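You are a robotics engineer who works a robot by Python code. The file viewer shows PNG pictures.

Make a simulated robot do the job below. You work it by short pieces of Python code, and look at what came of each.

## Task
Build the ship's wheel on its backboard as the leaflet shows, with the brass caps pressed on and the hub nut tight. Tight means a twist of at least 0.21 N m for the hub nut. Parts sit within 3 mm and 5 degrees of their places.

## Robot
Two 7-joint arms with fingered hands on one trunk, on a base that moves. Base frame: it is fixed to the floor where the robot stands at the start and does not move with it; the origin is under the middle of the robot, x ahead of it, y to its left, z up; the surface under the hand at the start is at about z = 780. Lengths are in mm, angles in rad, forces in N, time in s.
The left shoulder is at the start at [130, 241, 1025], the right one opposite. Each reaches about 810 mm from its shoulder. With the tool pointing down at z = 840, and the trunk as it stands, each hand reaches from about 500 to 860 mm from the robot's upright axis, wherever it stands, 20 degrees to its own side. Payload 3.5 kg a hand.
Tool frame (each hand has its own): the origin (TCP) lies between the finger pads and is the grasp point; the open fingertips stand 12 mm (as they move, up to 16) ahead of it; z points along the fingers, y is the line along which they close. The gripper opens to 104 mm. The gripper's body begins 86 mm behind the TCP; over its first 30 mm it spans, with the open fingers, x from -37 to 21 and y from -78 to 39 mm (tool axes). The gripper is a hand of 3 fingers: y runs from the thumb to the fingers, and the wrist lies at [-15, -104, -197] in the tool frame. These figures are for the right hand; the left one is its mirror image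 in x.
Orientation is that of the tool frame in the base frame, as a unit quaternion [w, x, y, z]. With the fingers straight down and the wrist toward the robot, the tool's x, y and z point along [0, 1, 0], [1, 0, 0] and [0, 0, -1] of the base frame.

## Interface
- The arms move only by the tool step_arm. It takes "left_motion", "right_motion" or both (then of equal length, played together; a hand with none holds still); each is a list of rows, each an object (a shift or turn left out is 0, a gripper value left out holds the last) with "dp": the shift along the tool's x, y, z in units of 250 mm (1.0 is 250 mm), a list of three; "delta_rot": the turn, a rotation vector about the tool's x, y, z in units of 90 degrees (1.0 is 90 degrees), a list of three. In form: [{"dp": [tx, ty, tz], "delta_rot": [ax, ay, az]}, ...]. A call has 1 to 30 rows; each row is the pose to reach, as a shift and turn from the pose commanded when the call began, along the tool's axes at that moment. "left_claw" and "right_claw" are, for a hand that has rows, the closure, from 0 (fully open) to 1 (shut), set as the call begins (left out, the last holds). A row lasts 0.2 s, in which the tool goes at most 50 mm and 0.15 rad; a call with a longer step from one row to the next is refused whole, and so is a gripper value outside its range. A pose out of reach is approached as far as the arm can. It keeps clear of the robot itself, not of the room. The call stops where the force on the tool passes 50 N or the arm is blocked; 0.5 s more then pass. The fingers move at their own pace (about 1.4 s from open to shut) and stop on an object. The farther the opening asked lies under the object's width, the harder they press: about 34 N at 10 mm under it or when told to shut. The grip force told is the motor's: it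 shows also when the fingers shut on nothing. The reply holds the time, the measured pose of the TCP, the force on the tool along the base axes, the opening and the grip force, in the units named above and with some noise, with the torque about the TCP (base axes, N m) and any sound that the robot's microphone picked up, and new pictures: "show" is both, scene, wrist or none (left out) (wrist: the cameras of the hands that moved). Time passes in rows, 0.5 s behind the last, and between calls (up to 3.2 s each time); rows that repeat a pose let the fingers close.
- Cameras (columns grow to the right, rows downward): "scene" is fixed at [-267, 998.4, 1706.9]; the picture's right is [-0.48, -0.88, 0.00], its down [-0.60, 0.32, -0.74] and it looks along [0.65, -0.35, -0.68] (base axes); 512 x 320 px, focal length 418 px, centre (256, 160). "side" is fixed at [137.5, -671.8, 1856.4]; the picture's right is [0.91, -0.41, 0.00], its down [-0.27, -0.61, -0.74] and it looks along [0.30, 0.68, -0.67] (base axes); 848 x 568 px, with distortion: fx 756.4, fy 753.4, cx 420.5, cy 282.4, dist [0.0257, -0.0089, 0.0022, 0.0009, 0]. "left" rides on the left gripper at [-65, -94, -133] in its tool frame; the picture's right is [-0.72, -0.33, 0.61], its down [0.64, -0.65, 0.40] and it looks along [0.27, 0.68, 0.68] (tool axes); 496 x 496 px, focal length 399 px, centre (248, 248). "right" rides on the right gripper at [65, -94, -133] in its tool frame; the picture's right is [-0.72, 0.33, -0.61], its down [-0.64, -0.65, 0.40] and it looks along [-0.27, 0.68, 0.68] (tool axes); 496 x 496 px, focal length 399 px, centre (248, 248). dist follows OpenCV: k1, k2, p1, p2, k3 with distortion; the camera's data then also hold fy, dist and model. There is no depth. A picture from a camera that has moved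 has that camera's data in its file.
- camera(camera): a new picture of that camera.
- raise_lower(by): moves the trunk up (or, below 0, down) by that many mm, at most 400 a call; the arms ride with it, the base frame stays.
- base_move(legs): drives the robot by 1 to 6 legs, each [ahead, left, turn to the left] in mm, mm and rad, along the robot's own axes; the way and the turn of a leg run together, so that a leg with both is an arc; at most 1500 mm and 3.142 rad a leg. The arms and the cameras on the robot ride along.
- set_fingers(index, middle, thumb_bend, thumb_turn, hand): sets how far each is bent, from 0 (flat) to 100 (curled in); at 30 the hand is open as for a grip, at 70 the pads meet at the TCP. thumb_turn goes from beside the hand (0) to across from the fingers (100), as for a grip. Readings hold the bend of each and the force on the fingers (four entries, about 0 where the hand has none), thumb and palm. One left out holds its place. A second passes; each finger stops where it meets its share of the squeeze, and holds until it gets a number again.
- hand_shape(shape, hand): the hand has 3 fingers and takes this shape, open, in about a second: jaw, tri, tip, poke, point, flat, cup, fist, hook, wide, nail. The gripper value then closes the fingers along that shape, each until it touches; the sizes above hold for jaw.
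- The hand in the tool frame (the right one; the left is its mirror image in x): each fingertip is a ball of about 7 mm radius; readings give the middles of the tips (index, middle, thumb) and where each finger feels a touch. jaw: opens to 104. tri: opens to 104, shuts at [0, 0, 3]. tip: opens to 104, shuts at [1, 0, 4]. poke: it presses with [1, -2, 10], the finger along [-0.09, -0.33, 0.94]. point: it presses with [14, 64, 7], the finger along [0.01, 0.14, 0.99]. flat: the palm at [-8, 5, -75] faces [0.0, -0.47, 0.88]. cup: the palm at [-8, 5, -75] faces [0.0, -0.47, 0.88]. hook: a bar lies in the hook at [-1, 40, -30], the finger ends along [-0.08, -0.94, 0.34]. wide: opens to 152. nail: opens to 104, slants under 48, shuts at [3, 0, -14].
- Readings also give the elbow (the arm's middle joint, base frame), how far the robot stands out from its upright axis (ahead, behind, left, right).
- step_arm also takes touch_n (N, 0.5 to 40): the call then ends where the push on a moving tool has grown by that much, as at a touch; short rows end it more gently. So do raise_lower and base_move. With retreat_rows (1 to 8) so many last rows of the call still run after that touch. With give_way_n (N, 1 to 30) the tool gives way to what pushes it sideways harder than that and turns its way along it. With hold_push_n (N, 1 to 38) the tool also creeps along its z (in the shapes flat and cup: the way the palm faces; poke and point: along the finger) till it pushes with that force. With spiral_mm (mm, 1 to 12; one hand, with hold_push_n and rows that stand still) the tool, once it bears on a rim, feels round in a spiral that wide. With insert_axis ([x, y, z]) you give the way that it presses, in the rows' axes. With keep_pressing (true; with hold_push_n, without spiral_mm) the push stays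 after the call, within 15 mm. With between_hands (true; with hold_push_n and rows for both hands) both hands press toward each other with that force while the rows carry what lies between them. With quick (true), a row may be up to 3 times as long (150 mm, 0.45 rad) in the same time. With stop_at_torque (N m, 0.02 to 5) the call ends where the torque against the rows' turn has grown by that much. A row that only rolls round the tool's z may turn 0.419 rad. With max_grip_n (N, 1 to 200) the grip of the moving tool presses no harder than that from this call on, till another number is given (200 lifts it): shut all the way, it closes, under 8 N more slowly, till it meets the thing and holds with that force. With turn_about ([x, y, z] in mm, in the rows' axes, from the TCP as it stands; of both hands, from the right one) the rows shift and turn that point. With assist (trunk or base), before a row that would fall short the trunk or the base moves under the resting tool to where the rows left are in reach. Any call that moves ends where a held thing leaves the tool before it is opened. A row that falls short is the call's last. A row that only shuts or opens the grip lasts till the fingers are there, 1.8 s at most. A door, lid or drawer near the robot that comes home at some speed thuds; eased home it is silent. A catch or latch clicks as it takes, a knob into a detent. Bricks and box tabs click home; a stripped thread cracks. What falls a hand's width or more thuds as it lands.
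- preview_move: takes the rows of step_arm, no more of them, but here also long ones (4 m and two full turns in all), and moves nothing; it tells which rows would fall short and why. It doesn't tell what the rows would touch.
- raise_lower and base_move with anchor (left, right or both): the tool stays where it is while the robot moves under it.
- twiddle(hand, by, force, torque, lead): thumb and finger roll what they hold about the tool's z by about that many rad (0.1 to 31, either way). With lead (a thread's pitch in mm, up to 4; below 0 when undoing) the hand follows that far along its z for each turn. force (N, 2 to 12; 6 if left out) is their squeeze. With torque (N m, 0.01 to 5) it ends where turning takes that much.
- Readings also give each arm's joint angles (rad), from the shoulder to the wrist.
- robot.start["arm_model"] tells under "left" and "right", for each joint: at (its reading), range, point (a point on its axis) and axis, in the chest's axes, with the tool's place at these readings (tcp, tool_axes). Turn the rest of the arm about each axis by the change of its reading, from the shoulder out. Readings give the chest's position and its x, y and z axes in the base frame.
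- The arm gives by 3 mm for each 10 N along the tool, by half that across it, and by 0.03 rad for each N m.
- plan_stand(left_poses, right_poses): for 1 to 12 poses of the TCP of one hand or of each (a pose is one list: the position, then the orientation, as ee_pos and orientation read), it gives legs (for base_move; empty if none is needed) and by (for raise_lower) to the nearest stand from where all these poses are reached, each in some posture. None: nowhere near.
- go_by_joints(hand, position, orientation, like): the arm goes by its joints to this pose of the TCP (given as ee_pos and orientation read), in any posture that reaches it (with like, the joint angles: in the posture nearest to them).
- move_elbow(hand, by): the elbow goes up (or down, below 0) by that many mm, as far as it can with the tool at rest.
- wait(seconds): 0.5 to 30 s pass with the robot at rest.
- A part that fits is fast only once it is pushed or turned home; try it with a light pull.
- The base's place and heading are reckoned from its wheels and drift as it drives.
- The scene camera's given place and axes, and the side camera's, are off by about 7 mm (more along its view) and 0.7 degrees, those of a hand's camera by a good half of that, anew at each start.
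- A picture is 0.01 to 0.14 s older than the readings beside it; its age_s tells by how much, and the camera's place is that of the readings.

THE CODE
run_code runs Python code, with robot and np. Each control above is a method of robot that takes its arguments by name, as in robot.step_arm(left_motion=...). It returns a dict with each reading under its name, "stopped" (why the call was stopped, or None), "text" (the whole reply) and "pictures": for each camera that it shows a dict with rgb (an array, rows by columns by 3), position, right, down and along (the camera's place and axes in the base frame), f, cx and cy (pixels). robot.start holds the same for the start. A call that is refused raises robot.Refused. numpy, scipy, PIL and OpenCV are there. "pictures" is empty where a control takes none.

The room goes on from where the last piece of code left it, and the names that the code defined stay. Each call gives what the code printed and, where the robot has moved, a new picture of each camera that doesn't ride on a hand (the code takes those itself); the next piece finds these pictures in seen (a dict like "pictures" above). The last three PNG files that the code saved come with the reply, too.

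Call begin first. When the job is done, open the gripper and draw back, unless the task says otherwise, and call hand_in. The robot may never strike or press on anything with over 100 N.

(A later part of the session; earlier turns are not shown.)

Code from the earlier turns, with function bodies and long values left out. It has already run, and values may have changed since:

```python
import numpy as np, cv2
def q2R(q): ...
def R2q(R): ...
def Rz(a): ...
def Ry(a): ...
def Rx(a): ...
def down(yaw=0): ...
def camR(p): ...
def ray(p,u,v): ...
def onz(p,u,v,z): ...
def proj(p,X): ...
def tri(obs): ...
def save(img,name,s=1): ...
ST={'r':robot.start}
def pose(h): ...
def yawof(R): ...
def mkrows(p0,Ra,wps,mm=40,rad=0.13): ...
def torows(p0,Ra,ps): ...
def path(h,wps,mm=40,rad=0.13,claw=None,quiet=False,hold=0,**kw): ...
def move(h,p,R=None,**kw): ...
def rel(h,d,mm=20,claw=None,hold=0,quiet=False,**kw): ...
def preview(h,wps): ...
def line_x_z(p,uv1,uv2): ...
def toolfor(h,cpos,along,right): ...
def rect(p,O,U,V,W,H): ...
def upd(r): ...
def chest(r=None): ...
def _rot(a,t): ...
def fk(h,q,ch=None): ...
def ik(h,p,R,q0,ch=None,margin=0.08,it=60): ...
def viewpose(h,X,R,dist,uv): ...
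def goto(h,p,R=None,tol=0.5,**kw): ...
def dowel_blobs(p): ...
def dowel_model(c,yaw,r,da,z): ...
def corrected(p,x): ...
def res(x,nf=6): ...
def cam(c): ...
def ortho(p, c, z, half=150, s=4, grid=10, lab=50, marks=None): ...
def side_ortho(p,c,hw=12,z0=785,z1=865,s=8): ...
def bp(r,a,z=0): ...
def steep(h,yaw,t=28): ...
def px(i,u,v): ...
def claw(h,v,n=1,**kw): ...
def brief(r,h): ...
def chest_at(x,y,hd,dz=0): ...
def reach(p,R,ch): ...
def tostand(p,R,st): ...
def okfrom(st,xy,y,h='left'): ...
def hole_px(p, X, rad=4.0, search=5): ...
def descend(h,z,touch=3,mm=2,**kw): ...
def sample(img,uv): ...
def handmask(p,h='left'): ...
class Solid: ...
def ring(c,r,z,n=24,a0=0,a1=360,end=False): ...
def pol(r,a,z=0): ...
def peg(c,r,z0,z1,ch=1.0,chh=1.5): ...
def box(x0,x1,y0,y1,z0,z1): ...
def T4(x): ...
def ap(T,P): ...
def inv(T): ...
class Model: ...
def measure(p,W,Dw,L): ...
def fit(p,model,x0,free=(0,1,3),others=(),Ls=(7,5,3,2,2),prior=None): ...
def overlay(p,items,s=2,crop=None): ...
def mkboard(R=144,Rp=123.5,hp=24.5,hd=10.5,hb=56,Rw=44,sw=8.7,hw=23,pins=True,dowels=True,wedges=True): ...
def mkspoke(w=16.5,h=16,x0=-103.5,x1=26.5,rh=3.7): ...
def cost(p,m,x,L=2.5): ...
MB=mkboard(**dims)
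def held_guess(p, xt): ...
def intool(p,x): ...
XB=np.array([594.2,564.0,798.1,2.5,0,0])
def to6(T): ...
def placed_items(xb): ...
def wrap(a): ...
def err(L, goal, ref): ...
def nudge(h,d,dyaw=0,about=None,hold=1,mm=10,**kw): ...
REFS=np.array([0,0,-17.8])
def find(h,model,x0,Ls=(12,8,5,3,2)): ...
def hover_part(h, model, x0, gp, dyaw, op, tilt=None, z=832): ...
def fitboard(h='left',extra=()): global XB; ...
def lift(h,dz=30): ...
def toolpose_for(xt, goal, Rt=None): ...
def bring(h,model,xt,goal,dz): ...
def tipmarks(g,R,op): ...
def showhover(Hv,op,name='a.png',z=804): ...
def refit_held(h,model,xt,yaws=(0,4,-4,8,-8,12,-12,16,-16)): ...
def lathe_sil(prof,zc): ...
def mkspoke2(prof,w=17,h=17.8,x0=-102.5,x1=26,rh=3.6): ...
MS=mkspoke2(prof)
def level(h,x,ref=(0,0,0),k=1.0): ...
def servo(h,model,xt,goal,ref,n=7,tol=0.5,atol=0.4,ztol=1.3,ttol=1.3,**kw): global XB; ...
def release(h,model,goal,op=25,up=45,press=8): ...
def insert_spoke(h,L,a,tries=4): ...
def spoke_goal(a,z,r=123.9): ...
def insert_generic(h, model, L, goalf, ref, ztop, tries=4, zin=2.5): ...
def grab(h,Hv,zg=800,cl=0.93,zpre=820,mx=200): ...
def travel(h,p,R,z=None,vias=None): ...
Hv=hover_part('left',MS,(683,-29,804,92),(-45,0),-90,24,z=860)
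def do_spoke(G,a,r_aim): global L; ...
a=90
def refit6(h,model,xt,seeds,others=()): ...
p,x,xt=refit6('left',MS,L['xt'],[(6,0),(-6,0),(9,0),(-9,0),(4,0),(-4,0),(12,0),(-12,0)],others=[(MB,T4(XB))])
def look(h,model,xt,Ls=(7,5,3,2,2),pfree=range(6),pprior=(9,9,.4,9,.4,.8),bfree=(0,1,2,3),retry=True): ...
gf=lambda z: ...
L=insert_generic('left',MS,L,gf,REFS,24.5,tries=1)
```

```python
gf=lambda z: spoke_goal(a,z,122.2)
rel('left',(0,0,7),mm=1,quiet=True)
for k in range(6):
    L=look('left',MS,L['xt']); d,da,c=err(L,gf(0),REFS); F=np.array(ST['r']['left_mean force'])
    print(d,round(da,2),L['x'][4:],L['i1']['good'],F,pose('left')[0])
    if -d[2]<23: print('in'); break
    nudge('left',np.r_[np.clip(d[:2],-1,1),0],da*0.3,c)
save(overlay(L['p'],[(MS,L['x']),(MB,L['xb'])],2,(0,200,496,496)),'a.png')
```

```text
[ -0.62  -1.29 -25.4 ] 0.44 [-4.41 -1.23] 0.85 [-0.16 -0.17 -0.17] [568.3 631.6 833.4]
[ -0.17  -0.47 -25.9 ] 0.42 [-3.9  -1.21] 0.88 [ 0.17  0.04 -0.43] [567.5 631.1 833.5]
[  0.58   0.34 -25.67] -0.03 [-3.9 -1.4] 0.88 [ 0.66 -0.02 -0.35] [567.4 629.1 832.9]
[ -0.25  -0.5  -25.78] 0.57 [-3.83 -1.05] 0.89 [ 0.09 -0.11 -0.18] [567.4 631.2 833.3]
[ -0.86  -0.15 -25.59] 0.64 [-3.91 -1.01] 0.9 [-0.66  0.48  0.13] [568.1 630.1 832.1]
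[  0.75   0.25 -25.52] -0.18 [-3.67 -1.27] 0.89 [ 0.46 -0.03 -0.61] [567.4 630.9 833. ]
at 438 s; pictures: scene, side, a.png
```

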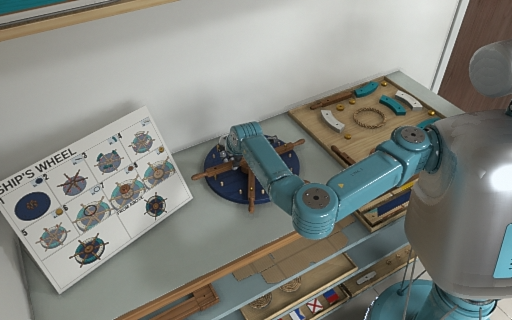

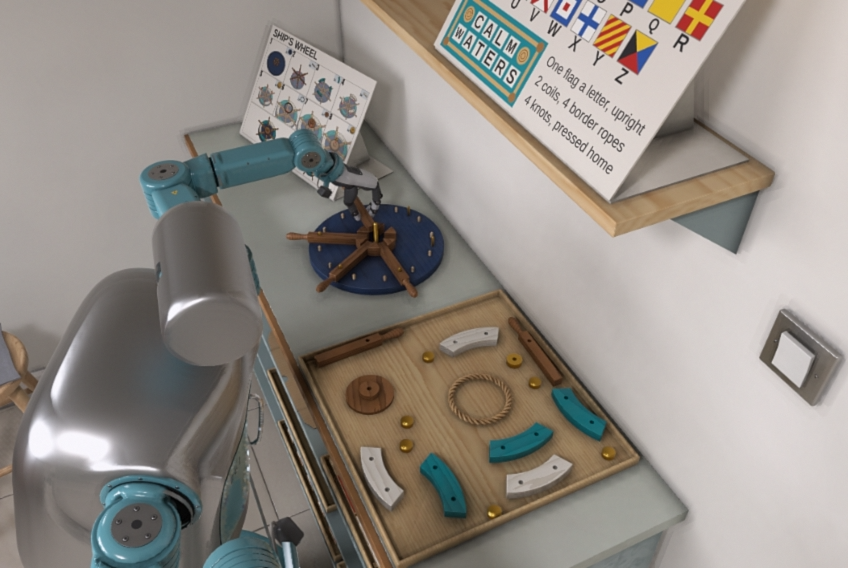

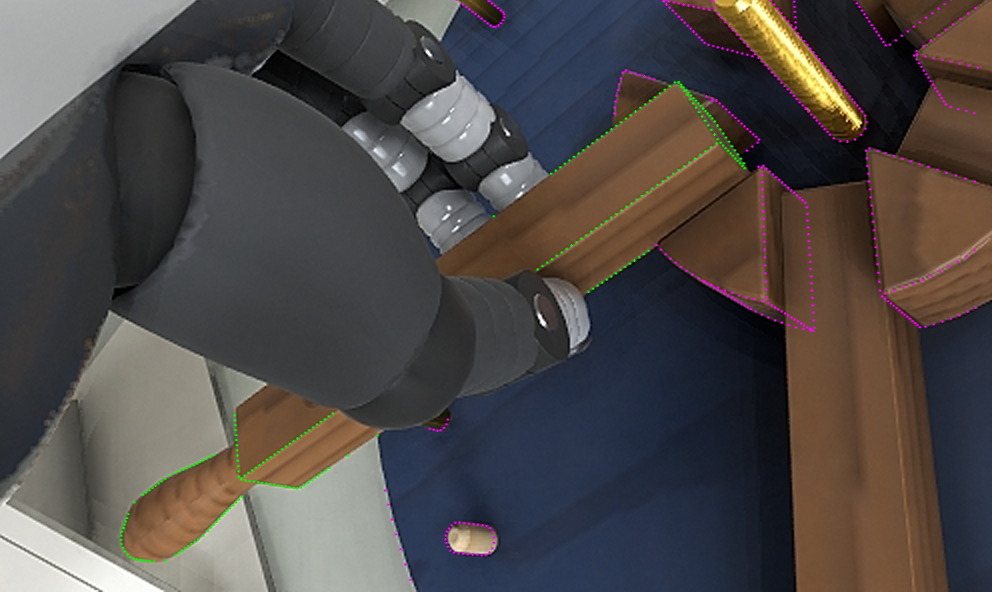

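```python
def step_in(h,model,L,gf,ref,ztop,n=8,step=1.5):
    for k in range(n):
        d,da,c=err(L,gf(0),ref); F=np.array(ST['r'][h+'_mean force'])
        if -d[2]<ztop-3.5: print('in'); L['ok']=True; return L
        e=np.hypot(*d[:2]); dz=-step if (e<0.9 and F[2]<1.0) else (0 if F[2]<1.5 else 1)
        nudge(h,np.r_[np.clip(d[:2]*0.6,-1,1),dz],da*0.3,c)
        L=look(h,model,L['xt']); d,da,c=err(L,gf(0),ref); F=np.array(ST['r'][h+'_mean force'])
        print(d,round(da,2),L['x'][4:],L['i1']['good'],F,pose(h)[0])
    L['ok']=False; return L
L=step_in('left',MS,L,gf,REFS,24.5)
```

```text
Traceback (most recent call last):
  File "code56", line 11, in <module>
    L=step_in('left',MS,L,gf,REFS,24.5)
  File "code56", line 4, in step_in
    d,da,c=err(L,gf(0),ref); F=np.array(ST['r'][h+'_mean force'])
                                        ~~~~~~~^^^^^^^^^^^^^^^^^
KeyError: 'left_mean force'
at 438 s; pictures: none, as the robot has not moved
```

```python
L=look('left',MS,L['xt'])
L=step_in('left',MS,L,gf,REFS,24.5)
```

```text
[ -1.    -0.14 -26.07] 0.8 [-3.66 -0.51] 0.92 [-0.67 -0.16 -0.19] [569.  630.1 832.8]
[ -0.21  -0.67 -24.87] 0.43 [-3.12 -0.76] 0.9 [ 0.37 -0.25 -0.3 ] [568.  630.7 833.1]
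[  0.99   0.59 -22.7 ] -0.09 [-2.25 -0.6 ] 0.87 [ 1.08  0.58 -0.22] [566.5 629.9 831.5]
[  0.9    0.6  -22.66] -0.03 [-2.34 -0.51] 0.93 [-0.07  0.21  0.24] [566.6 629.9 831.4]
[  0.7   -0.2  -23.83] -0.44 [-2.67 -0.76] 0.94 [-0.57  0.14 -0.55] [567.7 630.4 832.9]
[  0.1    0.45 -21.33] -0.06 [-2.14 -1.43] 0.93 [-1.44 -0.05 -0.11] [568.4 630.1 829.9]
[  0.71   1.23 -20.01] -0.2 [-1.93 -0.99] 0.85 [-1.68 -0.51  0.09] [569.3 630.7 829. ]
in
at 447 s; pictures: scene, side
```

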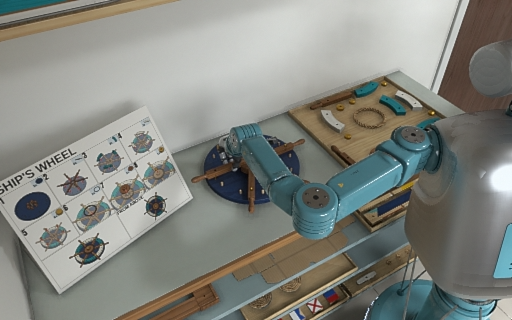

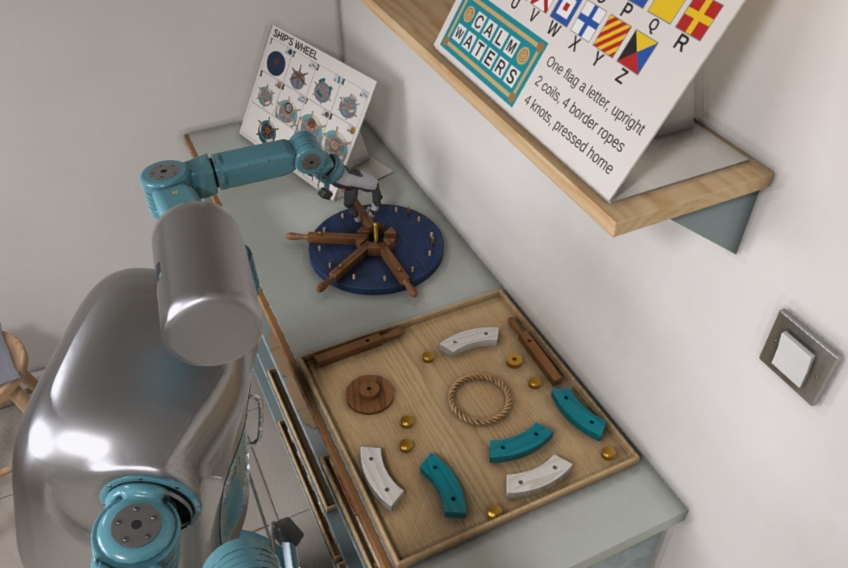

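```python
def finish(h,model,L,gf,ref,zok=2.6):
    for t in range(6):
        d,da,c=err(L,gf(0),ref); z=-d[2]; F=np.array(ST['r'].get(h+'_mean force',[0,0,0])); fl=np.hypot(*F[:2])
        if fl>1.2: nudge(h,np.r_[F[:2]/fl*min(0.9,0.3*fl),0],hold=0)
        r=rel(h,(0,0,-min(z+3,9)),mm=1,touch_n=6,quiet=True)
        L=look(h,model,L['xt']); d,da,c=err(L,gf(0),ref); z=-d[2]; F=np.array(ST['r'][h+'_mean force'])
        print(' fin',d,round(da,2),L['x'][4:],L['i1']['good'],'F',F,'tcp z',pose(h)[0][2],'STOP' if r['stopped'] else '')
        if np.abs(L['x'][4:]).max()>6: break
        if z<zok and r['stopped']: L['ok']=True; return L
    L['ok']=False; return L
L=finish('left',MS,L,gf,REFS)
if L['ok']: save(release('left',MS,spoke_goal(a,0),op=23),'a.png')
else: save(overlay(L['p'],[(MS,L['x']),(MB,L['xb'])],2,(0,200,496,496)),'a.png')
```

```text
fin [  0.64  -0.06 -10.72] 0.18 [-1.68 -2.58] 0.94 F [ 0.31 -0.23 -0.01] tcp z 820.4 
 fin [-0.04  0.15 -2.14] -0.14 [-1.48  0.15] 0.93 F [-1.45  0.85  0.64] tcp z 812.2 
 fin [ 1.41  0.99 -0.76] -0.59 [-0.25  0.13] 0.93 F [0.45 0.1  1.13] tcp z 810.1 STOP
board [570.89 563.19 796.44   2.13] {'n': 732, 'good': 0.93, 'rms': 0.39}
placed [  0.4  123.46  17.8   89.87] goal [  0.  123.9  17.8  90. ] {'n': 249, 'good': 0.91, 'rms': 0.32}
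at 460 s; pictures: scene, side, a.png
```

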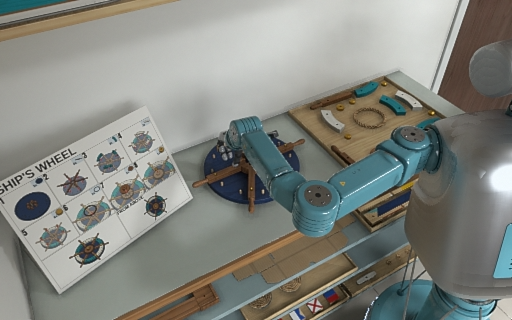

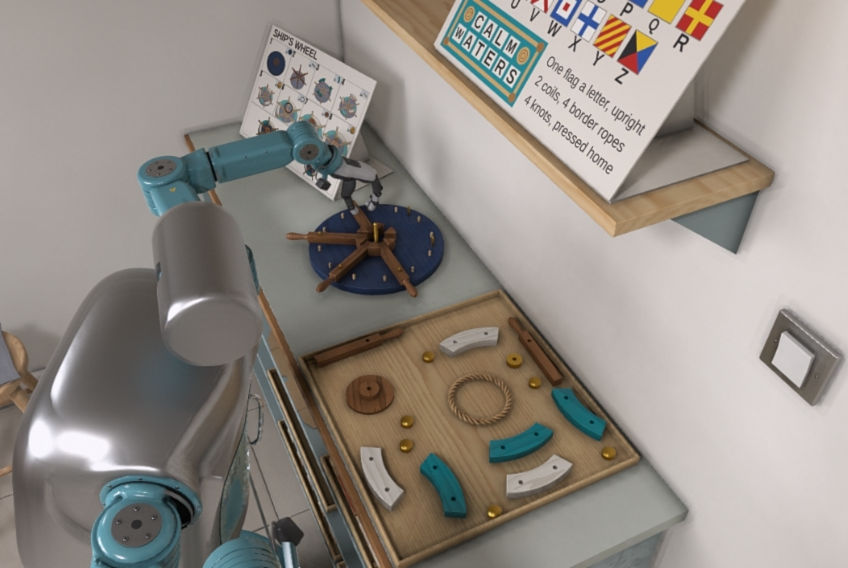

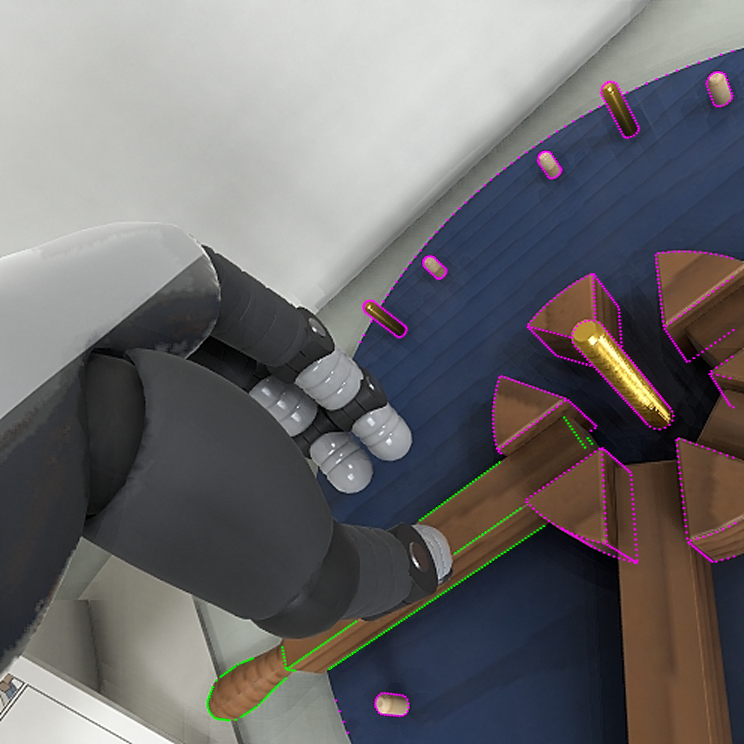

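```python
o,dv=ray(Hv['p'],212,218); Rt_=Hv['p']['Rt']; ot=Rt_.T@(o-Hv['p']['tcp']); dt=Rt_.T@dv; print('PIP',ot+dt*(-14-ot[0])/dt[0])
o,dv=ray(Hv['p'],248,254); dt=Rt_.T@dv; print('DIP',ot+dt*(-14-ot[0])/dt[0])
claw('left',0.8,2)
travel('left',(722,140,850),down(-90)); brief(ST['r'],'left')
p,x,i1=find('left',MS,(726,162,804,90)); print(x,i1)
save(np.hstack([overlay(p,[(MS,x)],1.5),ortho(p,(700,140),804,(93,93),4)]),'a.png')
```

```text
PIP [-14.    39.41 -26.16]
DIP [-14.    27.86  -7.27]
[l] t=468 p=[720.9 138.4 849.8] yaw=-90.2 z=[-0.002, -0.002] F=[0.7, 0.6, -0.6] T=[-0.01, 0.04, 0.0] op=20.9 g=0.0 elb_z=1006  
[725.32 161.1  804.    90.16   0.     0.  ] {'n': 388, 'good': 0.97, 'rms': 0.34}
at 469 s; pictures: scene, side, a.png
```

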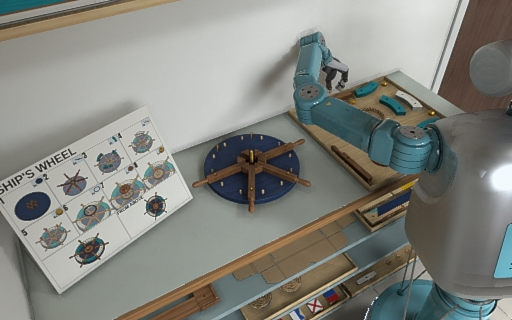

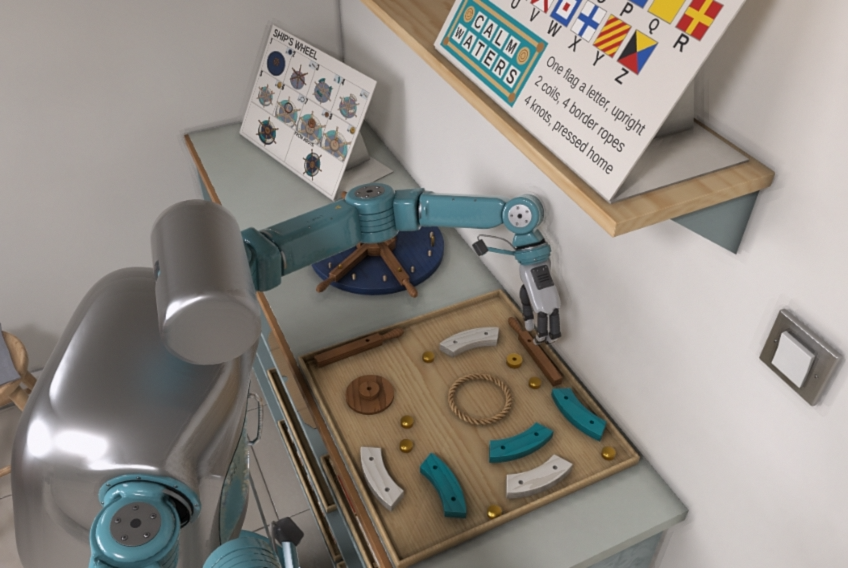

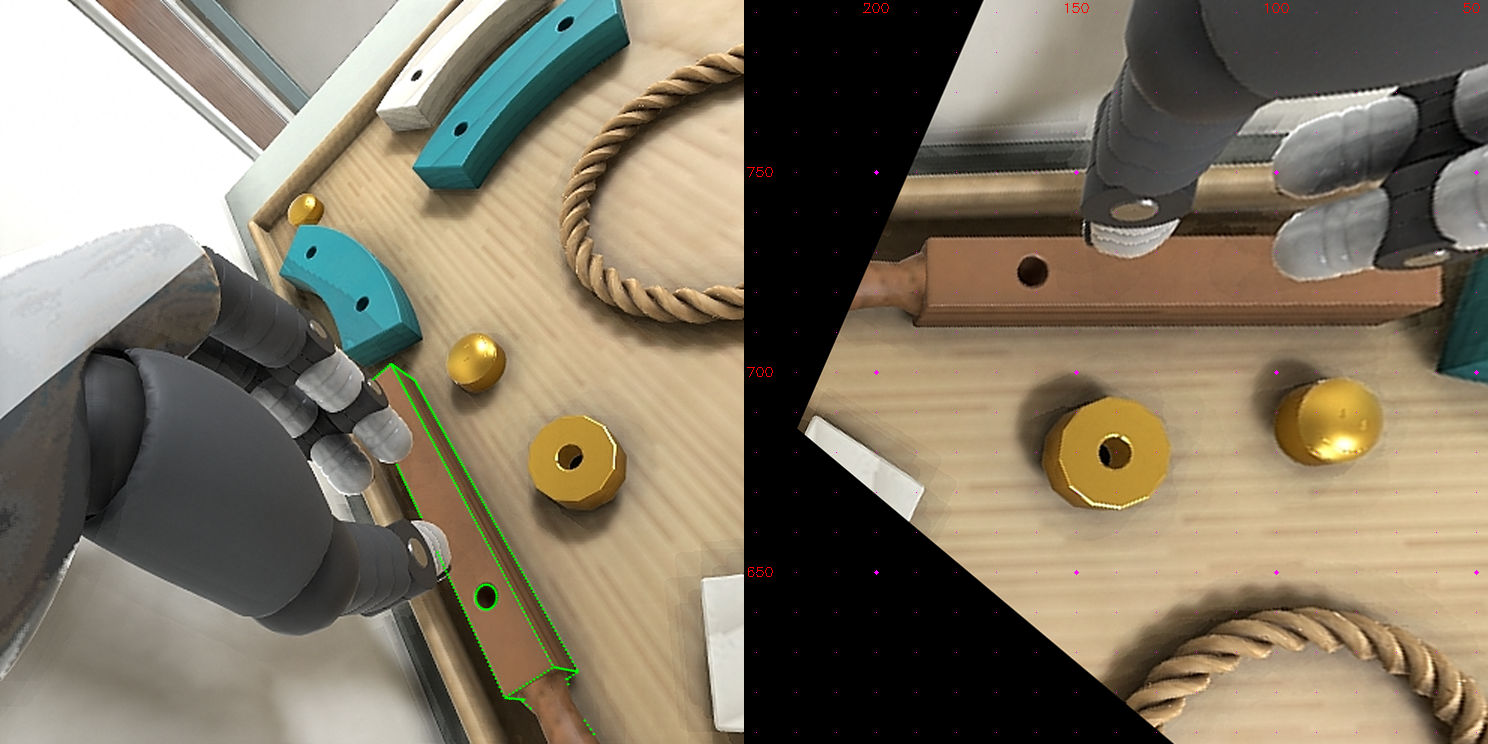

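```python
Rd=Ry(-9)@down(-90)
goto('left',(720,134,850),Rd); goto('left',(726.5,134,826),Rd,mm=10)
r=rel('left',(0,0,-16),mm=1,touch_n=2.5); print(r.get('left_touch'))
if r['stopped']:
    r=rel('left',(-18,-5,0),mm=1.5,hold_push_n=3)
    r=rel('left',(0,0,35),mm=8)
p,x,i1=find('left',MS,(709,157,804,90)); print(x,i1)
save(np.hstack([overlay(p,[(MS,x)],1.5),ortho(p,(700,140),804,(93,93),4)]),'a.png')
```

```text
[l] t=476 p=[727.9 135.3 818.5] yaw=-90.3 z=[0.152, -0.0] F=[-0.3, -0.7, -0.8] T=[0.0, 0.0, -0.02] op=22.0 g=0.1 elb_z=997 STOP:stopped in row 13 (left hand): the force on the tool changed by as much as was asked; the commanded pose now l 
None
[l] t=479 p=[709.5 130.6 814.7] yaw=-90.3 z=[0.154, -0.0] F=[-0.3, -0.2, 1.5] T=[0.01, 0.0, -0.01] op=21.9 g=0.1 elb_z=994  
[l] t=481 p=[708.4 130.5 848.2] yaw=-90.3 z=[0.154, -0.0] F=[0.3, -0.3, -0.4] T=[-0.03, 0.0, 0.01] op=20.5 g=0.0 elb_z=1006  
[715.53 160.76 804.    90.19   0.     0.  ] {'n': 397, 'good': 0.3, 'rms': 0.26}
at 481 s; pictures: scene, side, a.png
```

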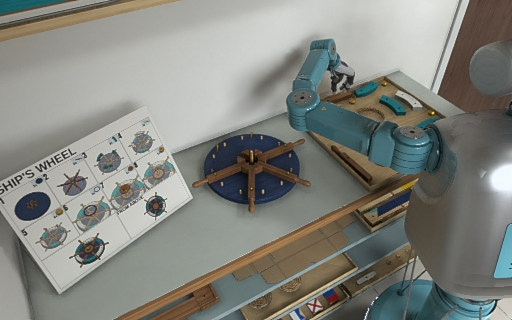

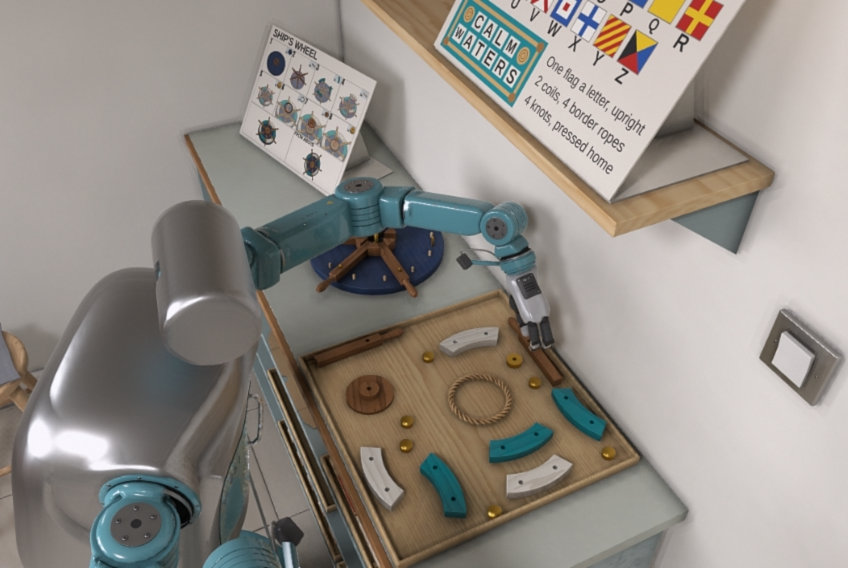

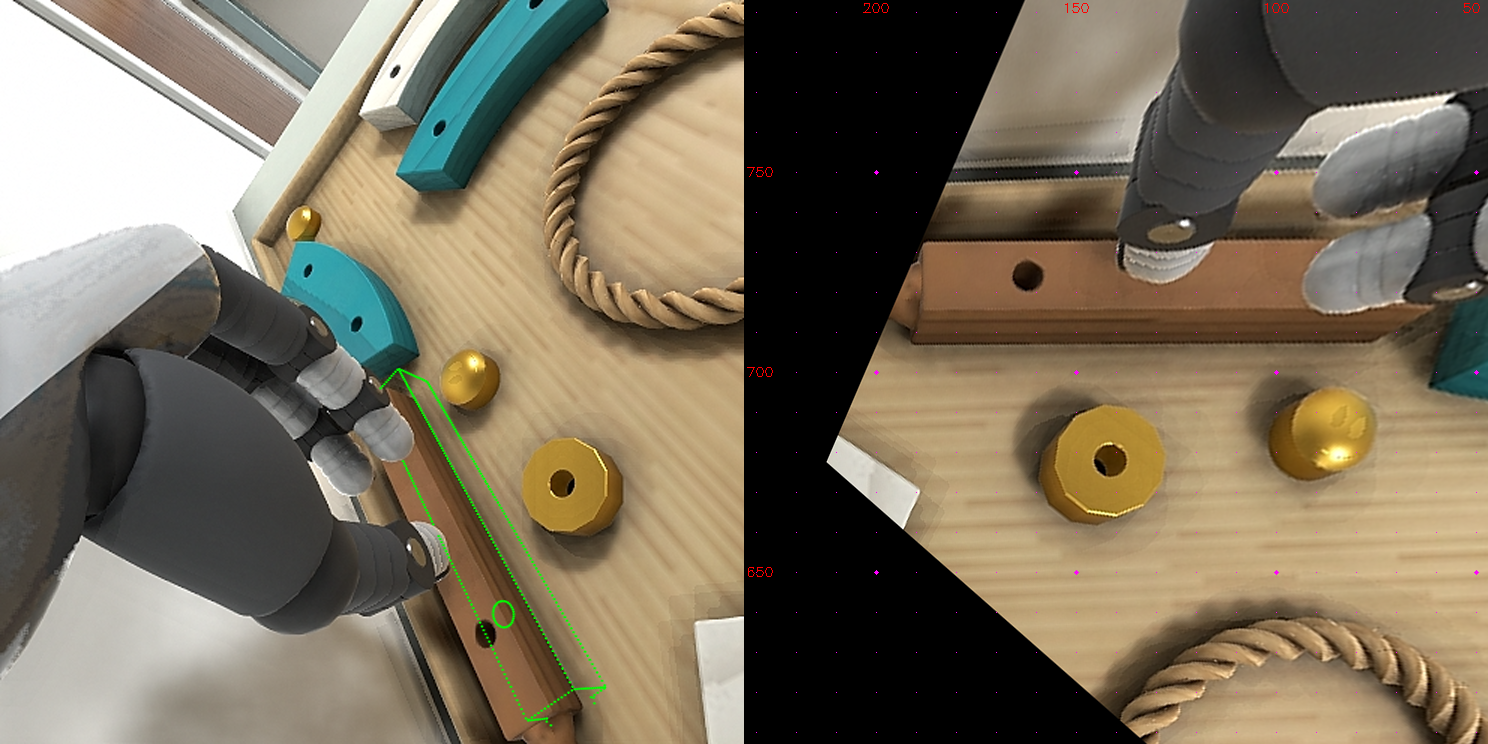

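```python
goto('left',(726,134,826),Rd,mm=10); goto('left',(726,134,819),Rd,mm=3)
r=rel('left',(0,0,0),hold=7,hold_push_n=3.5,keep_pressing=True); print(r.get('left_touch'),r['left_finger forces'],r['left_fingertips'])
r=rel('left',(-17,-5,0),mm=1.5,hold_push_n=3.5); print(r.get('left_touch'))
r=rel('left',(0,0,35),mm=8)
p,x,i1=find('left',MS,(709,157,804,90)); print(x,i1)
save(np.hstack([overlay(p,[(MS,x)],1.5),ortho(p,(700,140),804,(93,93),4)]),'a.png')
```

```text
[l] t=487 p=[725.7 134.4 817.9] yaw=-90.2 z=[0.159, -0.002] F=[-0.6, 0.6, 3.9] T=[-0.06, 0.06, -0.06] op=20.4 g=0.1 elb_z=995  
[[-8.9, 17.8, 12.3], None, None] [4.0, 0.0, 0.0, 0.1, 0.1, 0.1] [[-6.1, 16.5, 3.9], [11.2, 16.7, 4.0], [-0.2, -19.1, 3.1]]
[l] t=490 p=[709.  130.2 814.8] yaw=-90.1 z=[0.156, 0.004] F=[0.2, 0.1, 3.6] T=[-0.04, -0.05, -0.05] op=21.3 g=0.0 elb_z=993  
[None, [11.2, 15.6, 10.5], [4.6, -19.7, 11.3]]
[l] t=491 p=[709.9 130.4 847.2] yaw=-90.1 z=[0.156, 0.004] F=[-0.3, -0.6, -0.2] T=[0.01, 0.01, 0.0] op=20.7 g=0.0 elb_z=1004  
[708.84 161.9  804.    89.65   0.     0.  ] {'n': 428, 'good': 0.3, 'rms': 0.38}
at 492 s; pictures: scene, side, a.png
```

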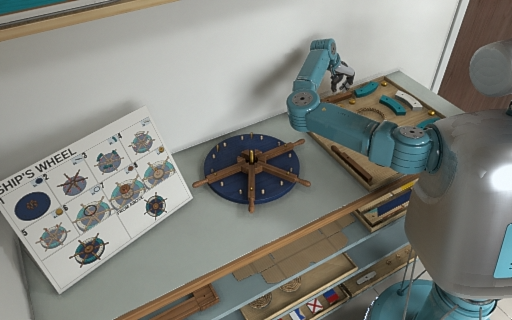

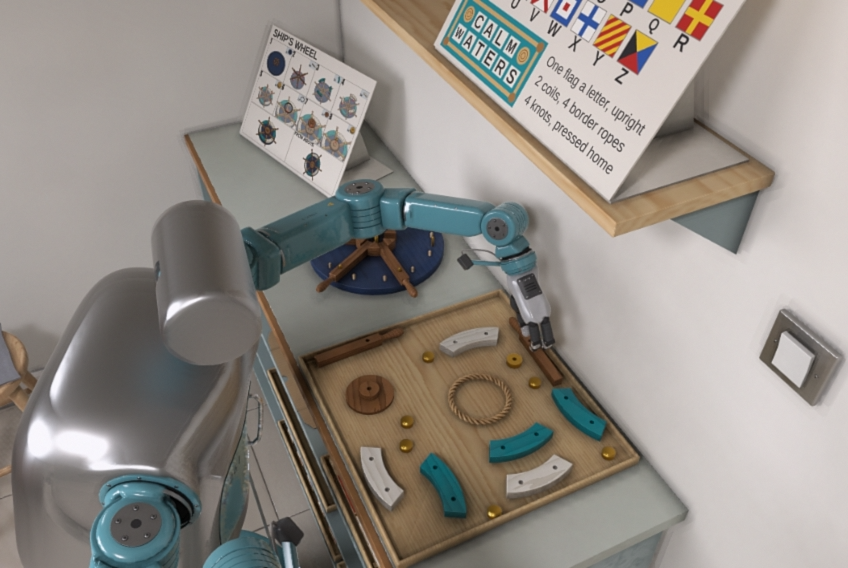

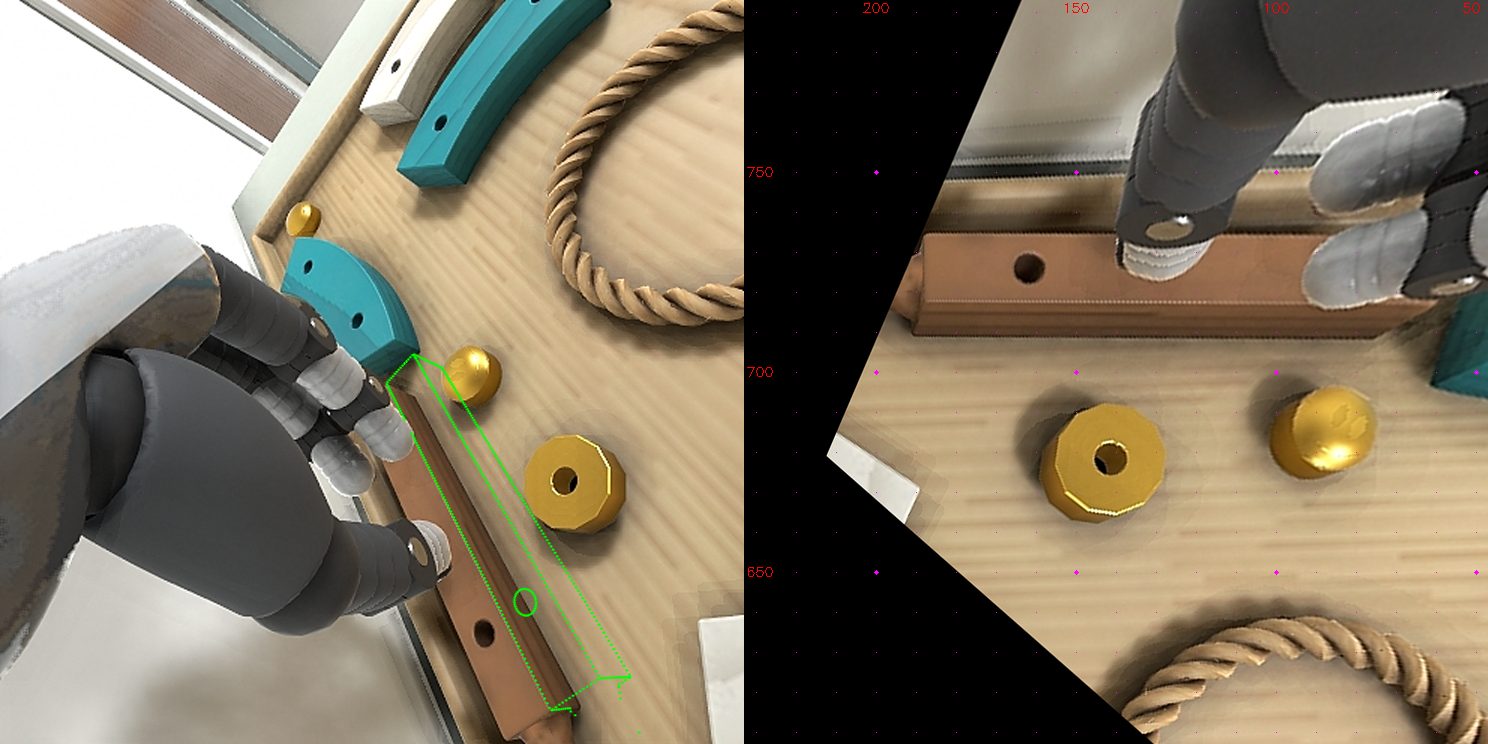

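```python
goto('left',(705,135,865),Rd)
r=upd(robot.hand_shape(shape='poke',hand='left')); r=upd(robot.wait(seconds=0.7)); print(r['left_fingertips'])
Rd=Ry(-13)@down(-90); tip=np.array(r['left_fingertips'][0])
def tip_to(X,R,**kw): return goto('left',np.array(X,float)-R@tip,R,**kw)
tip_to((720,138,850),Rd); tip_to((740,138,822),Rd,mm=8); brief(ST['r'],'left')
r=rel('left',(0,0,-19),mm=1,touch_n=3); print(r.get('left_touch'),pose('left')[0]+pose('left')[1]@tip)
p=cam('left')
save(np.hstack([cv2.resize(p['rgb'],(744,744),interpolation=cv2.INTER_CUBIC),ortho(p,(700,140),804,(93,93),4)]),'a.png')
```

```text
[[-2.5, 1.0, 2.7], [8.9, -3.3, -47.2], [-6.6, -2.7, -40.6]]
[l] t=500 p=[740.7 139.2 826. ] yaw=-89.8 z=[0.221, -0.002] F=[-0.2, 0.6, 0.2] T=[-0.01, 0.02, 0.01] op=0.0 g=0.1 elb_z=991  
[l] t=504 p=[742.7 138.1 810.4] yaw=-89.9 z=[0.223, -0.002] F=[0.8, -0.1, 0.1] T=[0.01, 0.01, -0.01] op=0.0 g=0.0 elb_z=988 STOP:stopped in row 18 (left hand): the force on the tool changed by as much as was asked; the commanded pose now l 
None [740.87 137.09 807.21]
at 504 s; pictures: scene, side, a.png
```

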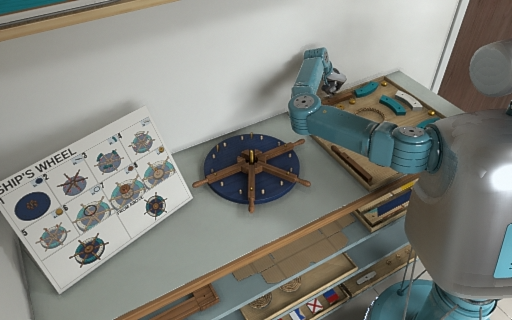

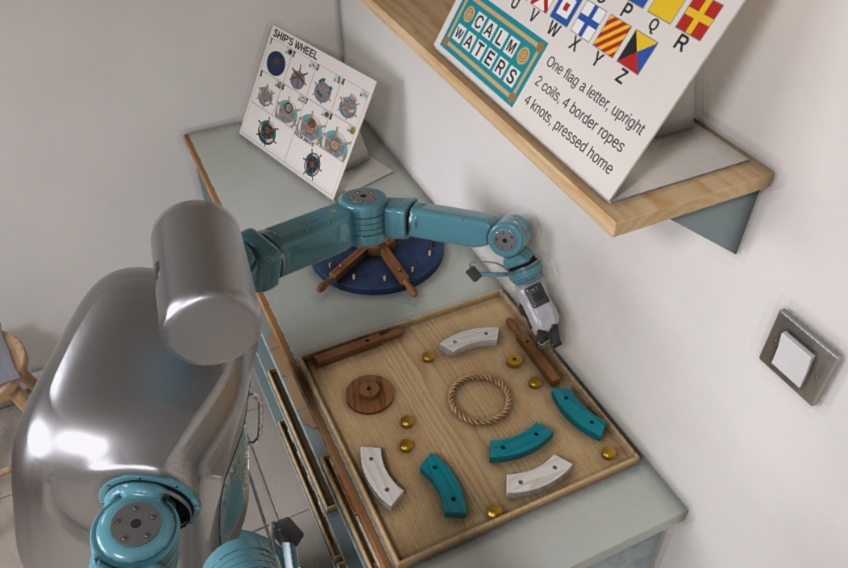

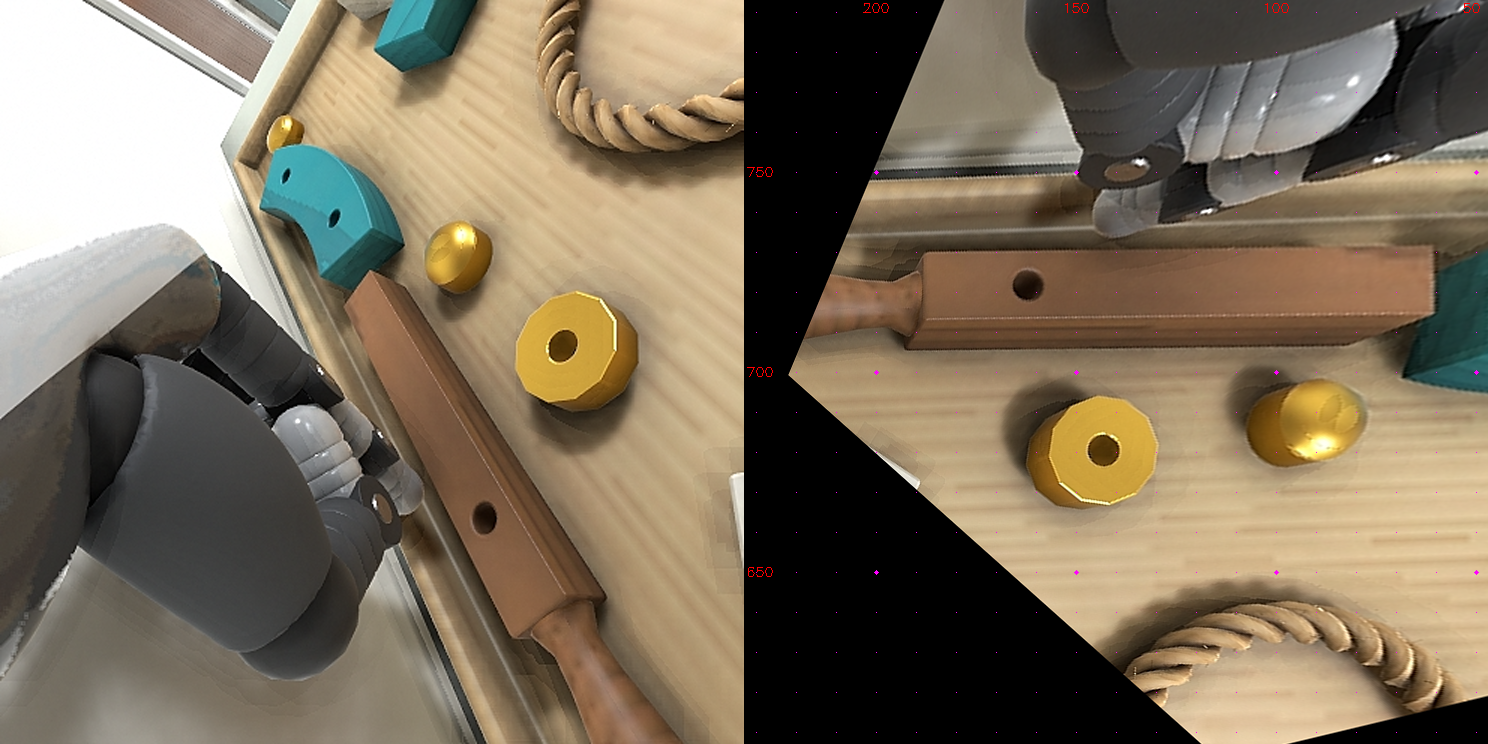

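```python
r=rel('left',(-5,0,-5),mm=1,touch_n=4); r=rel('left',(-13,0,0),mm=1,touch_n=4); print(pose('left')[0]+pose('left')[1]@tip)
r=rel('left',(1.5,0,0),quiet=True); r=rel('left',(0,0,50),mm=8)
goto('left',(690,135,880),Rd)
r=upd(robot.hand_shape(shape='jaw',hand='left'))
def tipmarks(g,R,op):
    out=[]
    for t in [(-6,op/2+7),(11,op/2+7),(0,-op/2-7)]:
        c=np.array([g[0],g[1],800])+R@np.array([t[0],t[1],4]); out.append(ring(c,7,804,20))
        c=np.array([g[0],g[1],800])+R@np.array([t[0],t[1]+11*np.sign(t[1]),-4]); out.append(ring(c,8,804,20))
    return out
Hv=hover_part('left',MS,(707,162,804,90),(-50,0),-90,24,z=860)
showhover(Hv,22)
```

```text
[l] t=506 p=[738.4 140.1 806.2] yaw=-89.9 z=[0.223, -0.002] F=[0.1, 0.1, 0.4] T=[0.05, 0.01, 0.03] op=0.0 g=0.0 elb_z=985  
[l] t=509 p=[725.6 138.2 804.4] yaw=-89.8 z=[0.221, -0.004] F=[-0.2, 0.3, 0.8] T=[0.01, 0.0, 0.02] op=0.0 g=0.1 elb_z=987  
[723.76 137.18 801.22]
[l] t=511 p=[725.4 137.6 854.6] yaw=-89.8 z=[0.219, -0.006] F=[0.0, -0.7, 0.5] T=[0.01, 0.01, -0.04] op=0.0 g=0.2 elb_z=1004  
part [705.81 156.94 804.    93.57] {'n': 441, 'good': 0.92, 'rms': 0.38} grip [708.92 107.03]
[l] t=522 p=[708.8 113.8 861.2] yaw=-0.2 z=[0.001, 0.001] F=[0.2, 0.0, -0.2] T=[0.0, 0.03, -0.02] op=23.2 g=0.0 elb_z=1024
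at 522 s; pictures: scene, side, a.png
```

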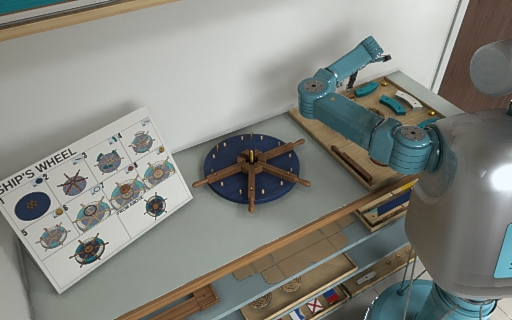

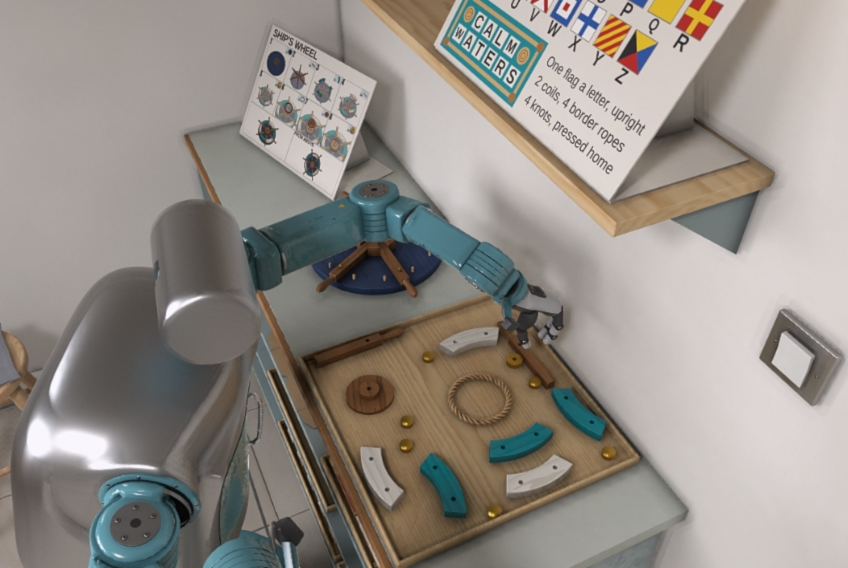

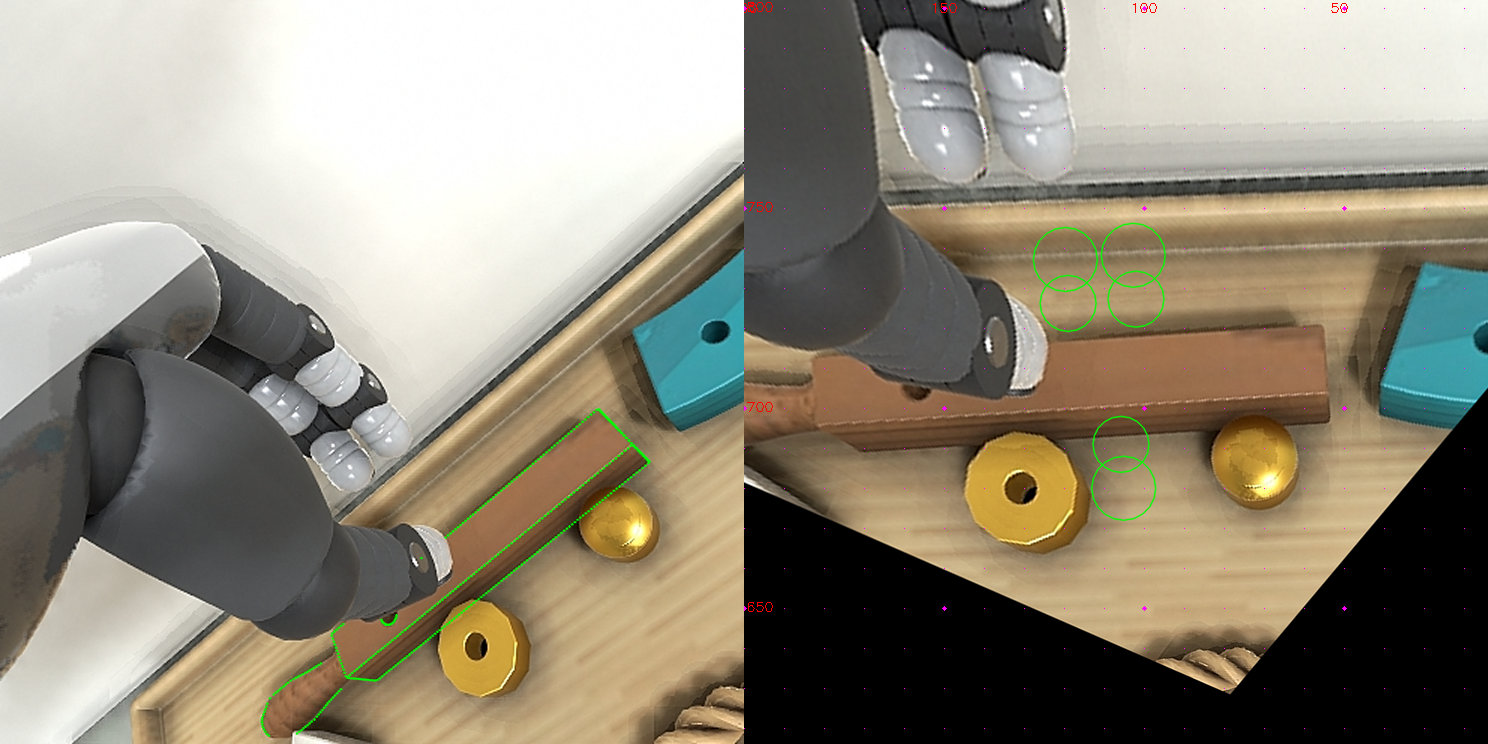

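```python
def step_in(h,model,L,gf,ref,ztop,n=14,step=1.5,tol=0.9,zin=3.5):
    global XB
    for k in range(n):
        d,da,c=err(L,gf(0),ref); F=np.array(ST['r'].get(h+'_mean force',[0,0,0]))
        if -d[2]<ztop-zin: print('in'); L['ok']=True; return L
        if L['i1']['good']<0.55 or np.abs(L['x'][4:]).max()>7: break
        e=np.hypot(*d[:2]); dz=-step if (e<tol and abs(da)<1.0 and F[2]<1.0) else (0 if F[2]<1.5 else 1)
        if -d[2]>ztop+4: dz=-(-d[2]-ztop-2.5)
        nudge(h,np.r_[np.clip(d[:2]*0.6,-1.5,1.5),dz],da*0.5,c)
        L=look(h,model,L['xt']); XB=L['xb'].copy(); d,da,c=err(L,gf(0),ref); F=np.array(ST['r'][h+'_mean force'])
        print(' st',d,round(da,2),L['x'][4:],L['i1']['good'],F,pose(h)[0][2])
    L['ok']=-err(L,gf(0),ref)[0][2]<ztop-zin; return L
def do_spoke(G,a,r_aim):
    global L,gf
    lift('left'); 
    bring('left',MS,G['xt'],spoke_goal(a,24.5),14)
    gf=lambda z: spoke_goal(a,z,r_aim)
    L=servo('left',MS,G['xt'],gf(28.5),REFS,tol=1.0,atol=1.0,n=4)
    if L['i1']['good']>0.5 and L['i2']['good']>0.5:
        L=step_in('left',MS,L,gf,REFS,24.5)
        if L['ok']: L=finish('left',MS,L,gf,REFS)
    if L['ok']: save(release('left',MS,spoke_goal(a,0),op=23),'a.png')
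    else: save(overlay(L['p'],[(MS,L['x']),(MB,L['xb'])],2),'a.png')
goto('left',(Hv['g'][0],Hv['g'][1],835),Hv['R'])
G=grab('left',Hv); a=30
if G: do_spoke(G,a,122.0)
```

```text
[l] t=528 p=[706.1 106.1 799.1] yaw=3.6 z=[-0.001, 0.001] F=[-0.5, 0.5, 0.3] T=[-0.02, 0.0, -0.01] op=23.2 g=0.1 elb_z=994  
[l] t=530 p=[706.  106.1 799. ] yaw=3.6 z=[-0.001, 0.001] F=[-0.2, -0.1, 0.1] T=[-0.01, 0.0, 0.0] op=12.7 g=19.2 elb_z=994  
[12.9, 7.1, 0.1, 0.0, 20.0, 0.1]
held [ 52.67  -1.58  -3.7   -1.04  -0.22 179.17] {'n': 322, 'good': 0.86, 'rms': 0.32}
[l] t=539 p=[631.  601.  849.2] yaw=-59.0 z=[0.003, 0.003] F=[-0.4, -1.0, -0.3] T=[-0.01, -0.01, 0.01] op=12.5 g=16.8 elb_z=1033  
 err [-1.61  0.72 -7.86] 3.39 tilt [1.76 1.4 ] 0.8 0.93 663 board [571.   563.22 797.     2.07]
 err [ 1.99 -0.69  1.09] -0.94 tilt [ 0.6  -0.89] 0.83 0.9 651 board [570.02 561.53 798.03   2.14]
 err [ 1.48 -2.36  0.24] -2.72 tilt [ 0.86 -1.58] 0.79 0.91 629 board [570.45 561.51 797.28   2.17]
 err [-0.54  1.42 -2.28] 0.91 tilt [-0.77  0.18] 0.8 0.91 633 board [570.42 562.12 795.5    2.22]
 st [ -0.76   2.23 -26.35] 1.95 [-1.03  0.63] 0.79 [-0.01 -0.11  0.15] 836.4
 st [  0.49  -1.3  -25.71] -0.16 [-0.68  0.66] 0.81 [-0.01  0.19 -0.5 ] 836.5
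 st [  0.14   0.03 -25.75] -0.15 [-0.75  0.63] 0.8 [-0.11  0.3  -0.09] 837.3
 st [  0.17  -0.1  -23.67] -0.1 [-0.32  0.78] 0.78 [-0.14  0.09 -0.31] 834.9
 st [  0.09  -0.1  -22.  ] -0.11 [0.44 0.67] 0.81 [-0.77  3.15  1.67] 833.9
 st [ -0.25  -0.32 -22.31] 0.06 [-0.11  0.73] 0.78 [-1.32  1.44 -0.93] 834.0
 st [  0.51   0.09 -22.49] 0.17 [-0.81  0.3 ] 0.78 [-0.3   2.47  0.6 ] 832.3
 st [  0.31   0.02 -22.23] 0.17 [-1.28  0.37] 0.78 [-1.76  2.89  1.38] 831.4
 st [  0.32   0.02 -22.22] 0.14 [-1.32  0.37] 0.78 [-1.84  2.74  1.04] 831.4
 st [  0.16  -0.09 -22.17] 0.14 [-1.15  0.89] 0.8 [-3.65  2.64  1.14] 831.5
 st [  0.12  -0.08 -22.13] 0.12 [-1.19  0.94] 0.77 [-3.67  2.69  0.8 ] 831.5
 st [  0.03  -0.19 -21.02] 0.09 [-0.76  0.62] 0.76 [-2.86  2.01  1.6 ] 831.5
 st [  0.19  -0.1  -21.1 ] 0.11 [-0.75  0.67] 0.77 [-1.69  3.24  0.92] 831.6
 st [  0.26  -0.03 -20.59] 0.08 [-0.68  0.51] 0.76 [-1.93  4.21  2.55] 831.1
 fin [ -0.4   -0.68 -12.06] 0.14 [-0.98 -0.22] 0.77 F [-3.6   2.36  2.67] tcp z 821.1 
 fin [ 0.72 -0.27 -0.93] -0.05 [-0.09  0.41] 0.8 F [0.43 0.92 0.  ] tcp z 810.8 
 fin [-0.02 -0.25 -0.77] -0.01 [-0.21 -0.26] 0.83 F [-1.25  1.56  1.96] tcp z 811.4 STOP
board [570.76 560.62 796.23   2.25] {'n': 656, 'good': 0.91, 'rms': 0.4}
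placed [107.16  61.61  17.8   29.87] goal [107.3   61.95  17.8   30.  ] {'n': 249, 'good': 0.94, 'rms': 0.35}
at 573 s; pictures: scene, side, a.png
```

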